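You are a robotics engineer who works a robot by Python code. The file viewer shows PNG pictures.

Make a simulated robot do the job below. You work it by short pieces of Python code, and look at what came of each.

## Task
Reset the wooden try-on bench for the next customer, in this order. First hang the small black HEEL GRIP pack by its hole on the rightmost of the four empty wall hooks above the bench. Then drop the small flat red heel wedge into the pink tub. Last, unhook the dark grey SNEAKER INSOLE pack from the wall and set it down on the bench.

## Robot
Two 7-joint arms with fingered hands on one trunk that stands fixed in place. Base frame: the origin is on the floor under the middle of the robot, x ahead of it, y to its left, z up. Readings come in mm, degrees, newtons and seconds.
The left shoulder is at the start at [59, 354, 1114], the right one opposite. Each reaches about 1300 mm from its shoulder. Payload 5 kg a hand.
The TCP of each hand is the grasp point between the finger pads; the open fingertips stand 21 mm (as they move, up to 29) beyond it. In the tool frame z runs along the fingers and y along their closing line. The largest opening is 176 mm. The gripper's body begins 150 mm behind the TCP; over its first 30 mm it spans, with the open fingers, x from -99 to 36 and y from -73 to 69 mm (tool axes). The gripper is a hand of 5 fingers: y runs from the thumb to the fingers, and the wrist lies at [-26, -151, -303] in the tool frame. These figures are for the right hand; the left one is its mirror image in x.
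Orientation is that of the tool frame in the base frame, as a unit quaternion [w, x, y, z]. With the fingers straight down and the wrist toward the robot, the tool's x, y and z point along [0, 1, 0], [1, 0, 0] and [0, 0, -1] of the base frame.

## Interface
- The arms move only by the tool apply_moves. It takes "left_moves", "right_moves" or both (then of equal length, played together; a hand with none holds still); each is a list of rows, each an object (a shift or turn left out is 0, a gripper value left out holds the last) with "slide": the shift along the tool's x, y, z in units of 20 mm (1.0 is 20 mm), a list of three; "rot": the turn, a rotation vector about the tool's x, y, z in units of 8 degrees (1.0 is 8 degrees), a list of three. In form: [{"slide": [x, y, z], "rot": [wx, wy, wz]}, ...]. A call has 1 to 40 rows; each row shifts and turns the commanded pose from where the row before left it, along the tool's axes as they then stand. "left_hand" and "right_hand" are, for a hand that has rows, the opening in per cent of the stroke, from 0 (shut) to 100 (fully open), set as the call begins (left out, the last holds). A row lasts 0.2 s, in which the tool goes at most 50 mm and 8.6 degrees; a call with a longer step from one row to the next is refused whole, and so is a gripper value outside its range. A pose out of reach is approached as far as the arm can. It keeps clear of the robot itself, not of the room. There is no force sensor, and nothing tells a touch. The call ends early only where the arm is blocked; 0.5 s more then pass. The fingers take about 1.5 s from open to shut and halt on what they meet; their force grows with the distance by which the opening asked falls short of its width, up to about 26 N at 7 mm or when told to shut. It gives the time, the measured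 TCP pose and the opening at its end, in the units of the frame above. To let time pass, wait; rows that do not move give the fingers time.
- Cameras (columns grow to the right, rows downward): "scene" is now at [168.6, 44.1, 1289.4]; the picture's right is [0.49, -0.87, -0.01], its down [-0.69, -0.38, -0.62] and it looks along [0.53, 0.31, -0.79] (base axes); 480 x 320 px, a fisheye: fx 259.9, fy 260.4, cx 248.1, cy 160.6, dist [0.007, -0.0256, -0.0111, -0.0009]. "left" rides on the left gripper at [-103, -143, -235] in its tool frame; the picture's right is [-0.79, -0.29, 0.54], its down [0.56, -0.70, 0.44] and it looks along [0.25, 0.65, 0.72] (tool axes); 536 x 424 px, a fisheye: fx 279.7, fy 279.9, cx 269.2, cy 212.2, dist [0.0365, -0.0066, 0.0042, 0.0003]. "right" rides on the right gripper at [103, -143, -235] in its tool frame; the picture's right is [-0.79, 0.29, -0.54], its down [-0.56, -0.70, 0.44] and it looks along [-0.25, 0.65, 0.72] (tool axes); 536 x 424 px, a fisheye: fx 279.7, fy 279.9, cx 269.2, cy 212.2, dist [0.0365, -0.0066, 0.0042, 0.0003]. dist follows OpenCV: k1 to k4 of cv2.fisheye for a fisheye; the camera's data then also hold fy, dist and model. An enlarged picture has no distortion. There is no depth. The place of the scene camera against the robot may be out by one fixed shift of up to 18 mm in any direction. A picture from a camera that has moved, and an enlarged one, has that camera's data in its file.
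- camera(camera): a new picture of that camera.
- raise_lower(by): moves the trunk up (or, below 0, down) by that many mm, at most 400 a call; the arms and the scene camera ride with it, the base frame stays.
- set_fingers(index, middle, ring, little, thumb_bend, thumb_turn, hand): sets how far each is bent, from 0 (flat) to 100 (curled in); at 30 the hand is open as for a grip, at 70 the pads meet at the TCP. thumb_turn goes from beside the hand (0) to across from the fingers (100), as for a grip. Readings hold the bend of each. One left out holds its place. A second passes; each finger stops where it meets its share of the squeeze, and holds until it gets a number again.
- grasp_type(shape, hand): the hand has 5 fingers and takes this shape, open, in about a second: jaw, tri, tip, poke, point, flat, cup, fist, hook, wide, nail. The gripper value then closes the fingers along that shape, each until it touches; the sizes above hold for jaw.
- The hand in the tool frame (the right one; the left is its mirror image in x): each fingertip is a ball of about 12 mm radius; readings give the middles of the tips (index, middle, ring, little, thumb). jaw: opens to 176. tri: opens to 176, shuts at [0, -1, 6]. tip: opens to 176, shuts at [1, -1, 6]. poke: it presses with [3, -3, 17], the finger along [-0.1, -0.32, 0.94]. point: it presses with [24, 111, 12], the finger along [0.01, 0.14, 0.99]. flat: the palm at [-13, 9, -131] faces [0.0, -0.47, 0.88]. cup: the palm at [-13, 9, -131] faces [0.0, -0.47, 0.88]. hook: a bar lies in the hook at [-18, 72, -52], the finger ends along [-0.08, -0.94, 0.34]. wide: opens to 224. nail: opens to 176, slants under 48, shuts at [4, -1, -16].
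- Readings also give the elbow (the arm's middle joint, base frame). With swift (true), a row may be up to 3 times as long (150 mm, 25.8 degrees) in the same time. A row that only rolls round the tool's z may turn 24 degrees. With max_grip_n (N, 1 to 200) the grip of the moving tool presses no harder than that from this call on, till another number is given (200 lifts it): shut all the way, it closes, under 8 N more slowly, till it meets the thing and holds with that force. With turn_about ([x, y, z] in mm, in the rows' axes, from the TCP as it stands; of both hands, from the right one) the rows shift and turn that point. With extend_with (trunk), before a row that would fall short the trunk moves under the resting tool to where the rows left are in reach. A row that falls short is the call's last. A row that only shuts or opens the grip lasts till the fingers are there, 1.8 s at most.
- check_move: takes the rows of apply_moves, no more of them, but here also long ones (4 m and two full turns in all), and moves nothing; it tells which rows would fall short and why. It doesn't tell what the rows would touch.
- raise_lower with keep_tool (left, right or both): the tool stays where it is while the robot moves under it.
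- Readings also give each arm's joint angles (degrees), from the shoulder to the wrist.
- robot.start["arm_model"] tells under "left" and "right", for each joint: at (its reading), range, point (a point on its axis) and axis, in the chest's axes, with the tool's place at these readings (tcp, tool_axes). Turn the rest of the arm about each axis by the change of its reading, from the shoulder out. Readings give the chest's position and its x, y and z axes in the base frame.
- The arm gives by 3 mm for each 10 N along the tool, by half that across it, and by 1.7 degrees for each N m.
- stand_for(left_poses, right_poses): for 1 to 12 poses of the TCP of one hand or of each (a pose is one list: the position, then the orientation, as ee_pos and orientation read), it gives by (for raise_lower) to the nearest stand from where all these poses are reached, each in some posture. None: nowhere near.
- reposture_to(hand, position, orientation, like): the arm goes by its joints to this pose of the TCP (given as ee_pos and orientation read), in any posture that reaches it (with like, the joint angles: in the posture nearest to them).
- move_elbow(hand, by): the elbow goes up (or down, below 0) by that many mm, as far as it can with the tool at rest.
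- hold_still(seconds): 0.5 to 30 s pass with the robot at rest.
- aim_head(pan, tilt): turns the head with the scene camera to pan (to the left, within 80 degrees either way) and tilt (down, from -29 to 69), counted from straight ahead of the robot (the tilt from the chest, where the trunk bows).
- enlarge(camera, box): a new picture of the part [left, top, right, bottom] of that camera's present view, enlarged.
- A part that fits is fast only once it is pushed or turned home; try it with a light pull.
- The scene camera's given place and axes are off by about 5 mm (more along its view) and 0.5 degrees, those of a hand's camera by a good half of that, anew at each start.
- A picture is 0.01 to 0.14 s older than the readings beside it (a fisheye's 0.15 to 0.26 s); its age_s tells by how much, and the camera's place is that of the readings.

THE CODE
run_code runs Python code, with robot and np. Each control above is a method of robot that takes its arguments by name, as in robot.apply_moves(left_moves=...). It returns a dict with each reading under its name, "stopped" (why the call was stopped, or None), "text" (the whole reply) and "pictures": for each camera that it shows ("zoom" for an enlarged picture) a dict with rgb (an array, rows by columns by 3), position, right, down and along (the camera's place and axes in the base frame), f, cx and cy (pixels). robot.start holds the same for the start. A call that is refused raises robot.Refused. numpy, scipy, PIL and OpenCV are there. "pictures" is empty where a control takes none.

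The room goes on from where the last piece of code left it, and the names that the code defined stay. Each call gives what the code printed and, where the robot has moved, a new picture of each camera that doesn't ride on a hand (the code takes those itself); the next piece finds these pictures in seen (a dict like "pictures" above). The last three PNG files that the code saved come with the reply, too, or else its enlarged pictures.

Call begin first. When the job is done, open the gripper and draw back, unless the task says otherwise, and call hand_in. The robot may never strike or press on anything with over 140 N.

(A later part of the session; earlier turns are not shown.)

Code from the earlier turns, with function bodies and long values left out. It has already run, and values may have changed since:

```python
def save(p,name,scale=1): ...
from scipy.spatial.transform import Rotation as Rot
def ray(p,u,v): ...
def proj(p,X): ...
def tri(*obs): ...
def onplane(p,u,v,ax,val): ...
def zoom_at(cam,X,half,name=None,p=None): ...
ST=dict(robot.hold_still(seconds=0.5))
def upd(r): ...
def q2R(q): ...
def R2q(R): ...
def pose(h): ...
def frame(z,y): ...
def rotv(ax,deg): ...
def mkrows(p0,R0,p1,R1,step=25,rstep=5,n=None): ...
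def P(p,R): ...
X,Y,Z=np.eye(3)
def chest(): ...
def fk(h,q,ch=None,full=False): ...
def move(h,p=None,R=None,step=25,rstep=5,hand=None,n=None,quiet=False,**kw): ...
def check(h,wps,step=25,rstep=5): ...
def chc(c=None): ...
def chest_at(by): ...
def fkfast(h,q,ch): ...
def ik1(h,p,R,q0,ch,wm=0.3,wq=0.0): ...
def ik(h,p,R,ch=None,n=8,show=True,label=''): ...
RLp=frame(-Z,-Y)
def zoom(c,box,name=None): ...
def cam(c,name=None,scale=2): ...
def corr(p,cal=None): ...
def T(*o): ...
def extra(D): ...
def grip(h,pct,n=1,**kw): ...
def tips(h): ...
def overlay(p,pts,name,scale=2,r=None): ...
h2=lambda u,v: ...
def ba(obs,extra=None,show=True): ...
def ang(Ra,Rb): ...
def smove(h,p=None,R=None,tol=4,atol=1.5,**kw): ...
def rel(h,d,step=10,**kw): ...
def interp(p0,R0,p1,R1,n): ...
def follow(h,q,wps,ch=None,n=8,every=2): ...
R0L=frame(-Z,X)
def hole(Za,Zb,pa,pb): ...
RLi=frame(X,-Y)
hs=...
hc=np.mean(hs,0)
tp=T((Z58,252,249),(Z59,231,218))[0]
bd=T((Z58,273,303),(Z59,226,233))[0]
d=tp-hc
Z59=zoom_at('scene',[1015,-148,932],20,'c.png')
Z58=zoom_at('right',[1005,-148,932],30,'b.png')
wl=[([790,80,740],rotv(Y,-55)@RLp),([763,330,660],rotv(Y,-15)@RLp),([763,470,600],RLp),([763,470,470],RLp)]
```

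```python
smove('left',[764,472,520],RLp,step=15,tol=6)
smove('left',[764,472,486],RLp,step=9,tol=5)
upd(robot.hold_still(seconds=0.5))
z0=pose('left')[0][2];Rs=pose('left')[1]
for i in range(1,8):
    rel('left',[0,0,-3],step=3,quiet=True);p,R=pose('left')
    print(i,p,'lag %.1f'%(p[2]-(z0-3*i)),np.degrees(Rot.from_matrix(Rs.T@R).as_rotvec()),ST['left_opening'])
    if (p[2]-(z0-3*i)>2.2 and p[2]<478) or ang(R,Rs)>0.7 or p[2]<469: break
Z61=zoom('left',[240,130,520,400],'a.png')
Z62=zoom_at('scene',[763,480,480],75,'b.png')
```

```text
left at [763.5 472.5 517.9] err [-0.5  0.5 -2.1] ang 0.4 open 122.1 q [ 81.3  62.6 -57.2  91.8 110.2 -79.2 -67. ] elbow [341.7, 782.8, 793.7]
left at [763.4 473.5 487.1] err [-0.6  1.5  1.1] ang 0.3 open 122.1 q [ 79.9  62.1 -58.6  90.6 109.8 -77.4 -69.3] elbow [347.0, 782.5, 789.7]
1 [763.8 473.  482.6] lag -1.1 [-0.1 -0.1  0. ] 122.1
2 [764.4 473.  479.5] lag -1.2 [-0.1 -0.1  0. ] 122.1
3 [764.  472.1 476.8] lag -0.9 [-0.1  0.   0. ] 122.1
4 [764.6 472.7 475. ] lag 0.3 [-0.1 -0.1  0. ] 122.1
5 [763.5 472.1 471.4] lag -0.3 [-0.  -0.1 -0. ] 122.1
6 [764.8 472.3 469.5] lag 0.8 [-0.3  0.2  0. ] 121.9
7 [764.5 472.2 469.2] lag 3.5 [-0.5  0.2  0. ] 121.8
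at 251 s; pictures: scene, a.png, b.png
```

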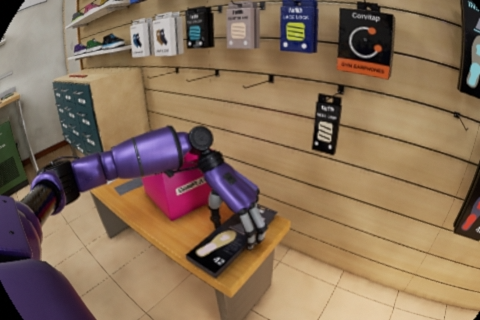

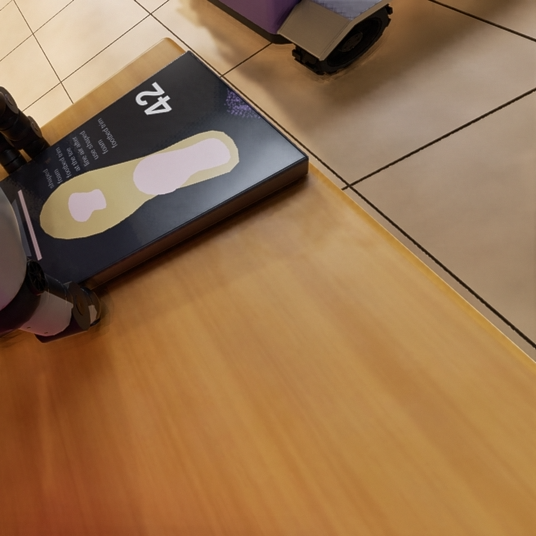

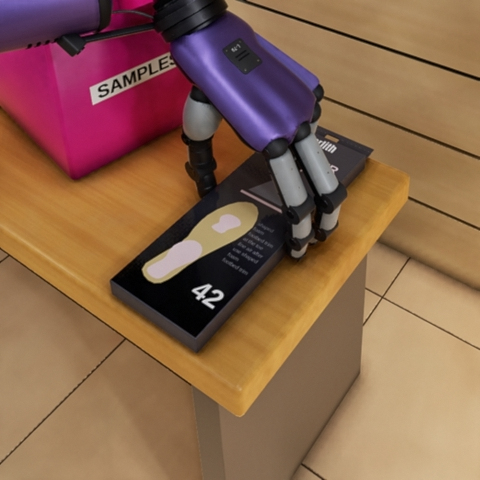

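```python
rel('left',[2,0,3.5],step=3)
grip('left',88)
upd(robot.hold_still(seconds=1));print(ST['left_opening'])
assert ST['left_opening']>145
rel('left',[0,0,60],step=10)
smove('left',[700,480,780],RLp,step=25,tol=8,atol=2)
upd(robot.hold_still(seconds=1))
L10=cam('left','l.png')
Z63=zoom_at('scene',[780,560,480],85,'b.png')
```

```text
left at [765.5 471.6 471.4] err [-1.  -0.6 -1.3] ang 0.0 open 121.7 q [ 78.5  61.5 -58.4  89.8 109.5 -76.5 -70.5] elbow [344.0, 777.1, 779.7]
left open 157.0 [[-14.4, 89.3, 7.0], [15.9, 97.5, 5.8], [44.5, -11.0, -100.4], [63.1, -14.9, -108.3], [0.3, -90.8, 5.5]] [35.0, 31.0, 96.0, 97.0, 36.0, 98.0]
153.2
left at [765.9 470.8 529.2] err [-0.4 -1.2 -0.4] ang 0.2 open 153.8 q [ 82.7  62.4 -57.8  91.5 110.7 -80.  -66.9] elbow [350.0, 782.7, 799.9]
left at [699.4 481.1 778.6] err [-0.6  1.1 -1.4] ang 0.5 open 153.8 q [ 98.9  66.7 -51.1  98.6 119.5 -95.4 -51.5] elbow [337.7, 797.4, 882.3]
at 260 s; pictures: scene, l.png, b.png
```

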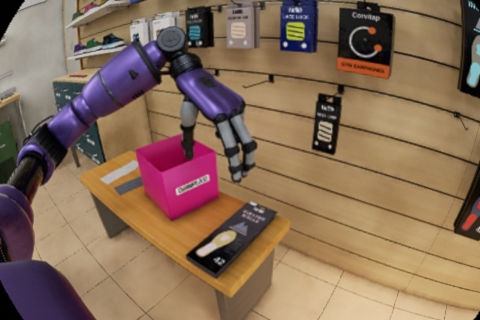

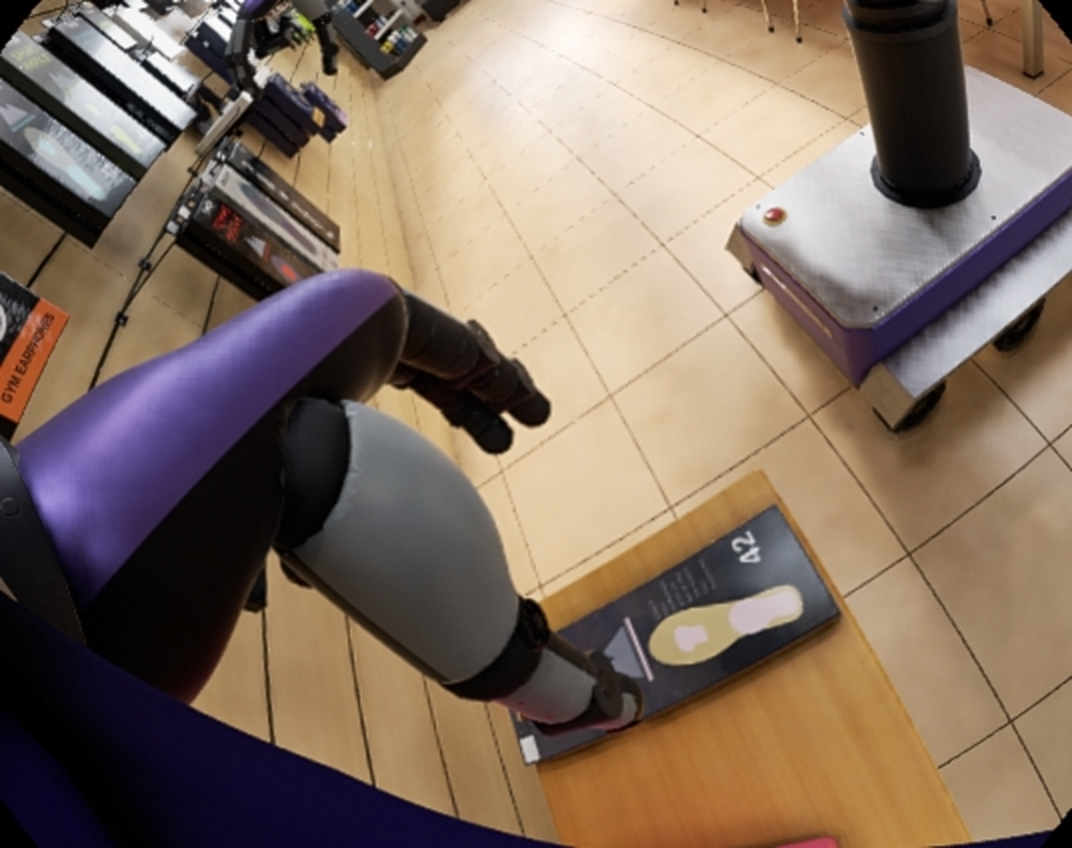

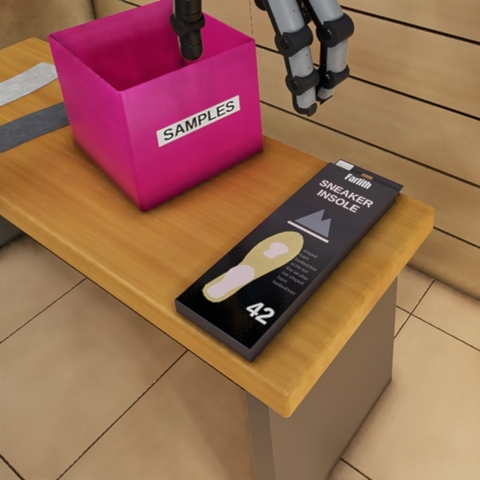

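```python
c=check('left',[([640,640,900],rotv(Z,-30)@R0L)])
if 'every row' in c['text']: smove('left',[640,640,900],rotv(Z,-30)@R0L,tol=10,atol=3,hand=100)
smove('right',[760,-510,960],step=20,tol=10,atol=3,hand=100)
upd(robot.hold_still(seconds=2))
L11=cam('left','l.png')
Z64=zoom_at('scene',[1065,299,830],40,'b.png')
print('tub corners',onplane(corr(Z63),121,93,2,667),onplane(corr(Z63),256,41,2,663))
upd(robot.aim_head(pan=10,tilt=18))
S9=cam('scene','s.png',3)
```

```text
13 every row is in reach
left fingertips at the last pose, as now bent (base frame): [[710.0, 583.0, 894.0], [725.0, 609.0, 893.0], [652.0, 685.0, 997.0], [660.0, 704.0, 1008.0], [562.0, 686.0, 895.0]]
left at [641.  639.6 902.1] err [ 1.  -0.4  2.1] ang 0.6 open 175.2 q [103.5  88.6 -43.4 107.4 107.4 -88.3  -5.6] elbow [155.3, 854.3, 933.2]
right at [ 760.3 -512.7  960.5] err [ 0.3 -2.7  0.5] ang 0.4 open 168.0 q [141.5  88.2 -85.4 128.1  73.5 -58.7  38.2] elbow [157.2, -852.9, 937.6]
tub corners [691.6 715.9 667. ] [923.7 671.3 663. ]
at 269 s; pictures: scene, l.png, b.png, s.png
```

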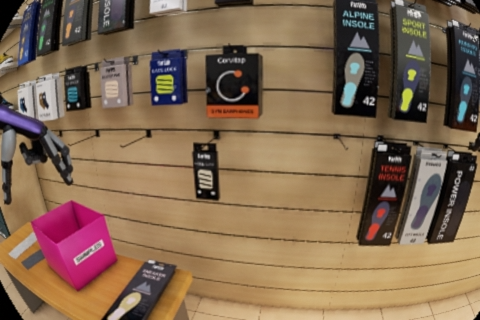

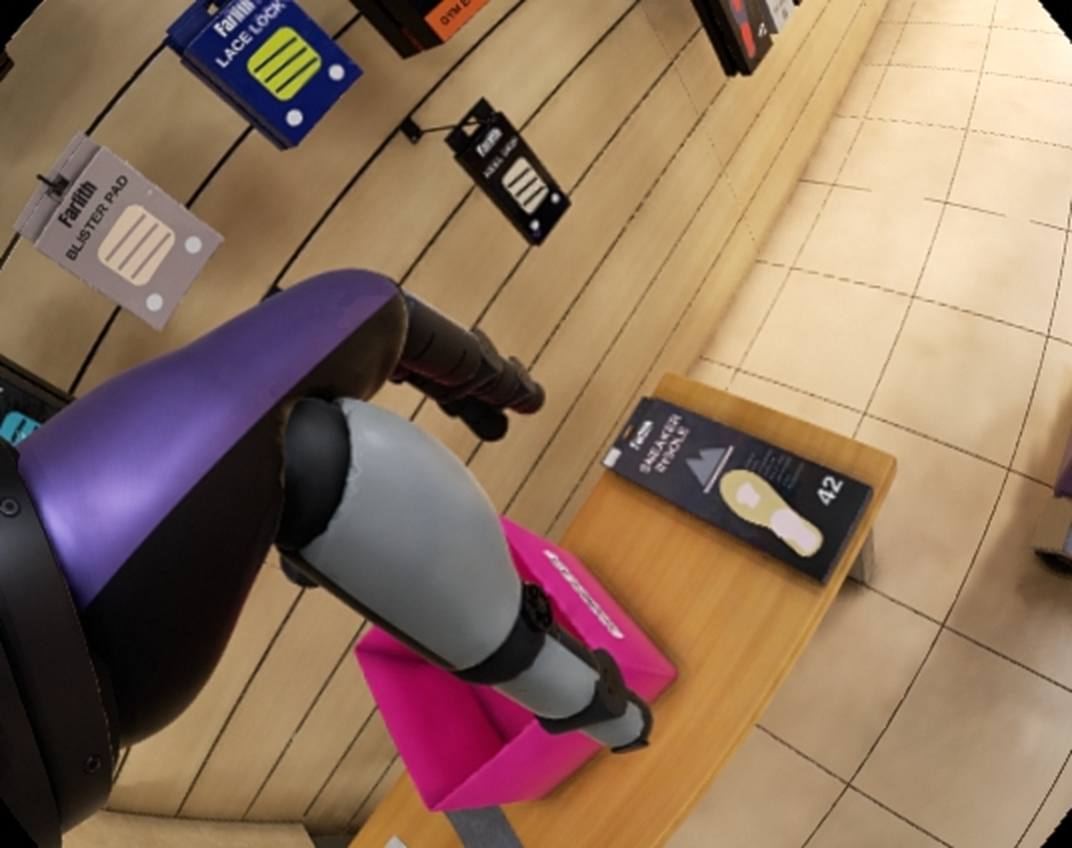

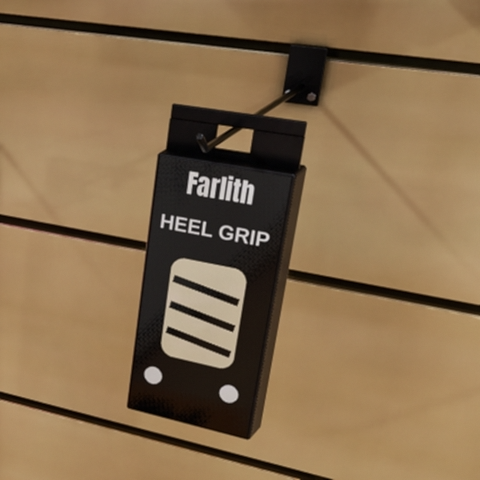

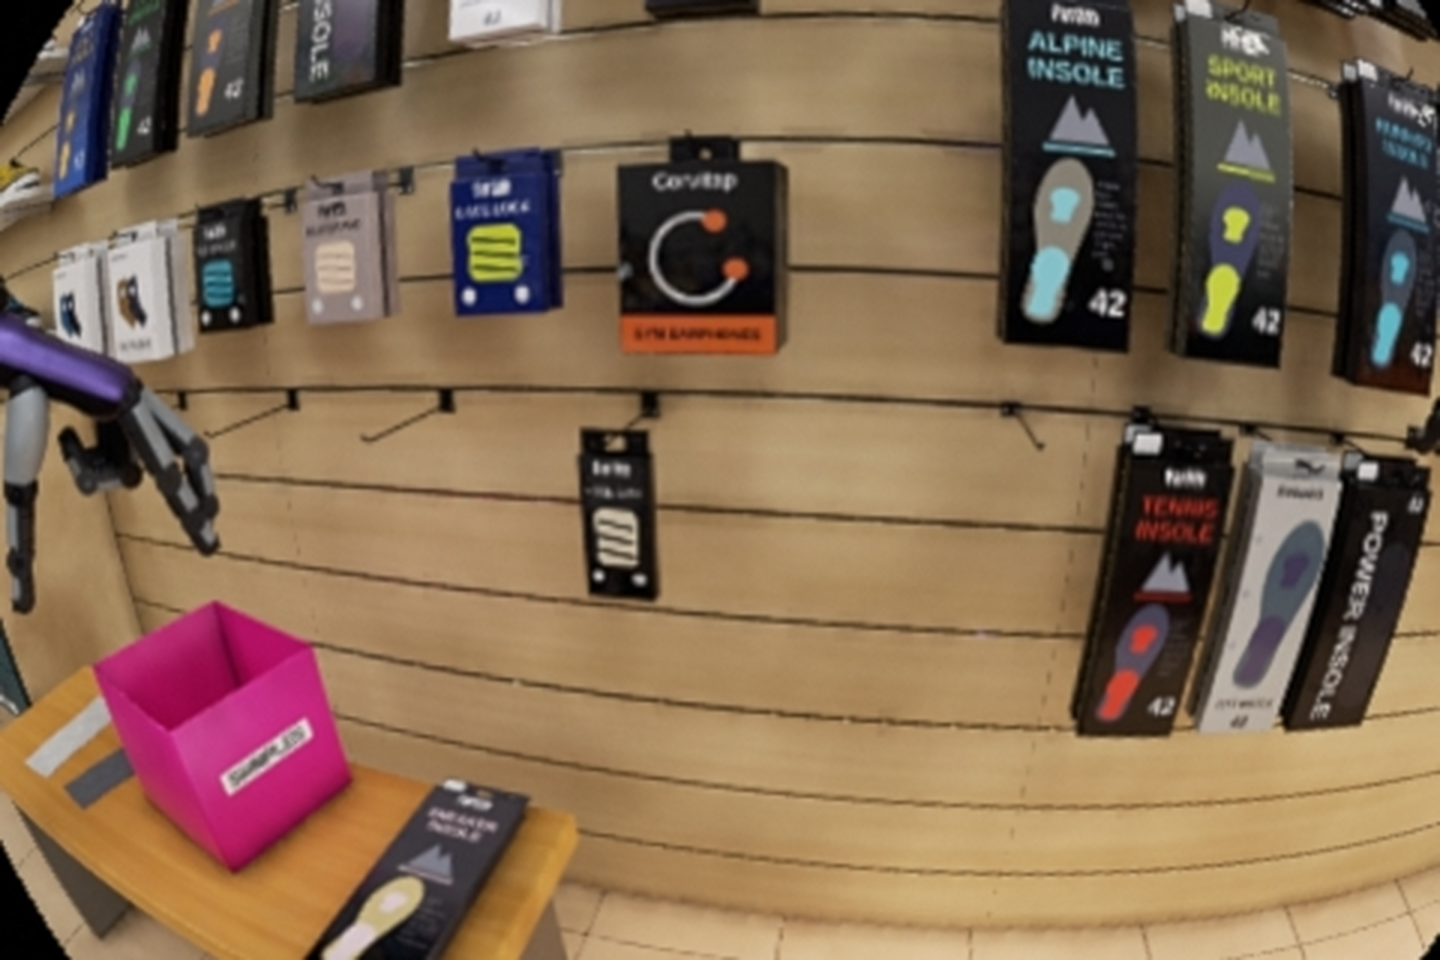

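Request:
hand_in()

```text
Handed in.
```

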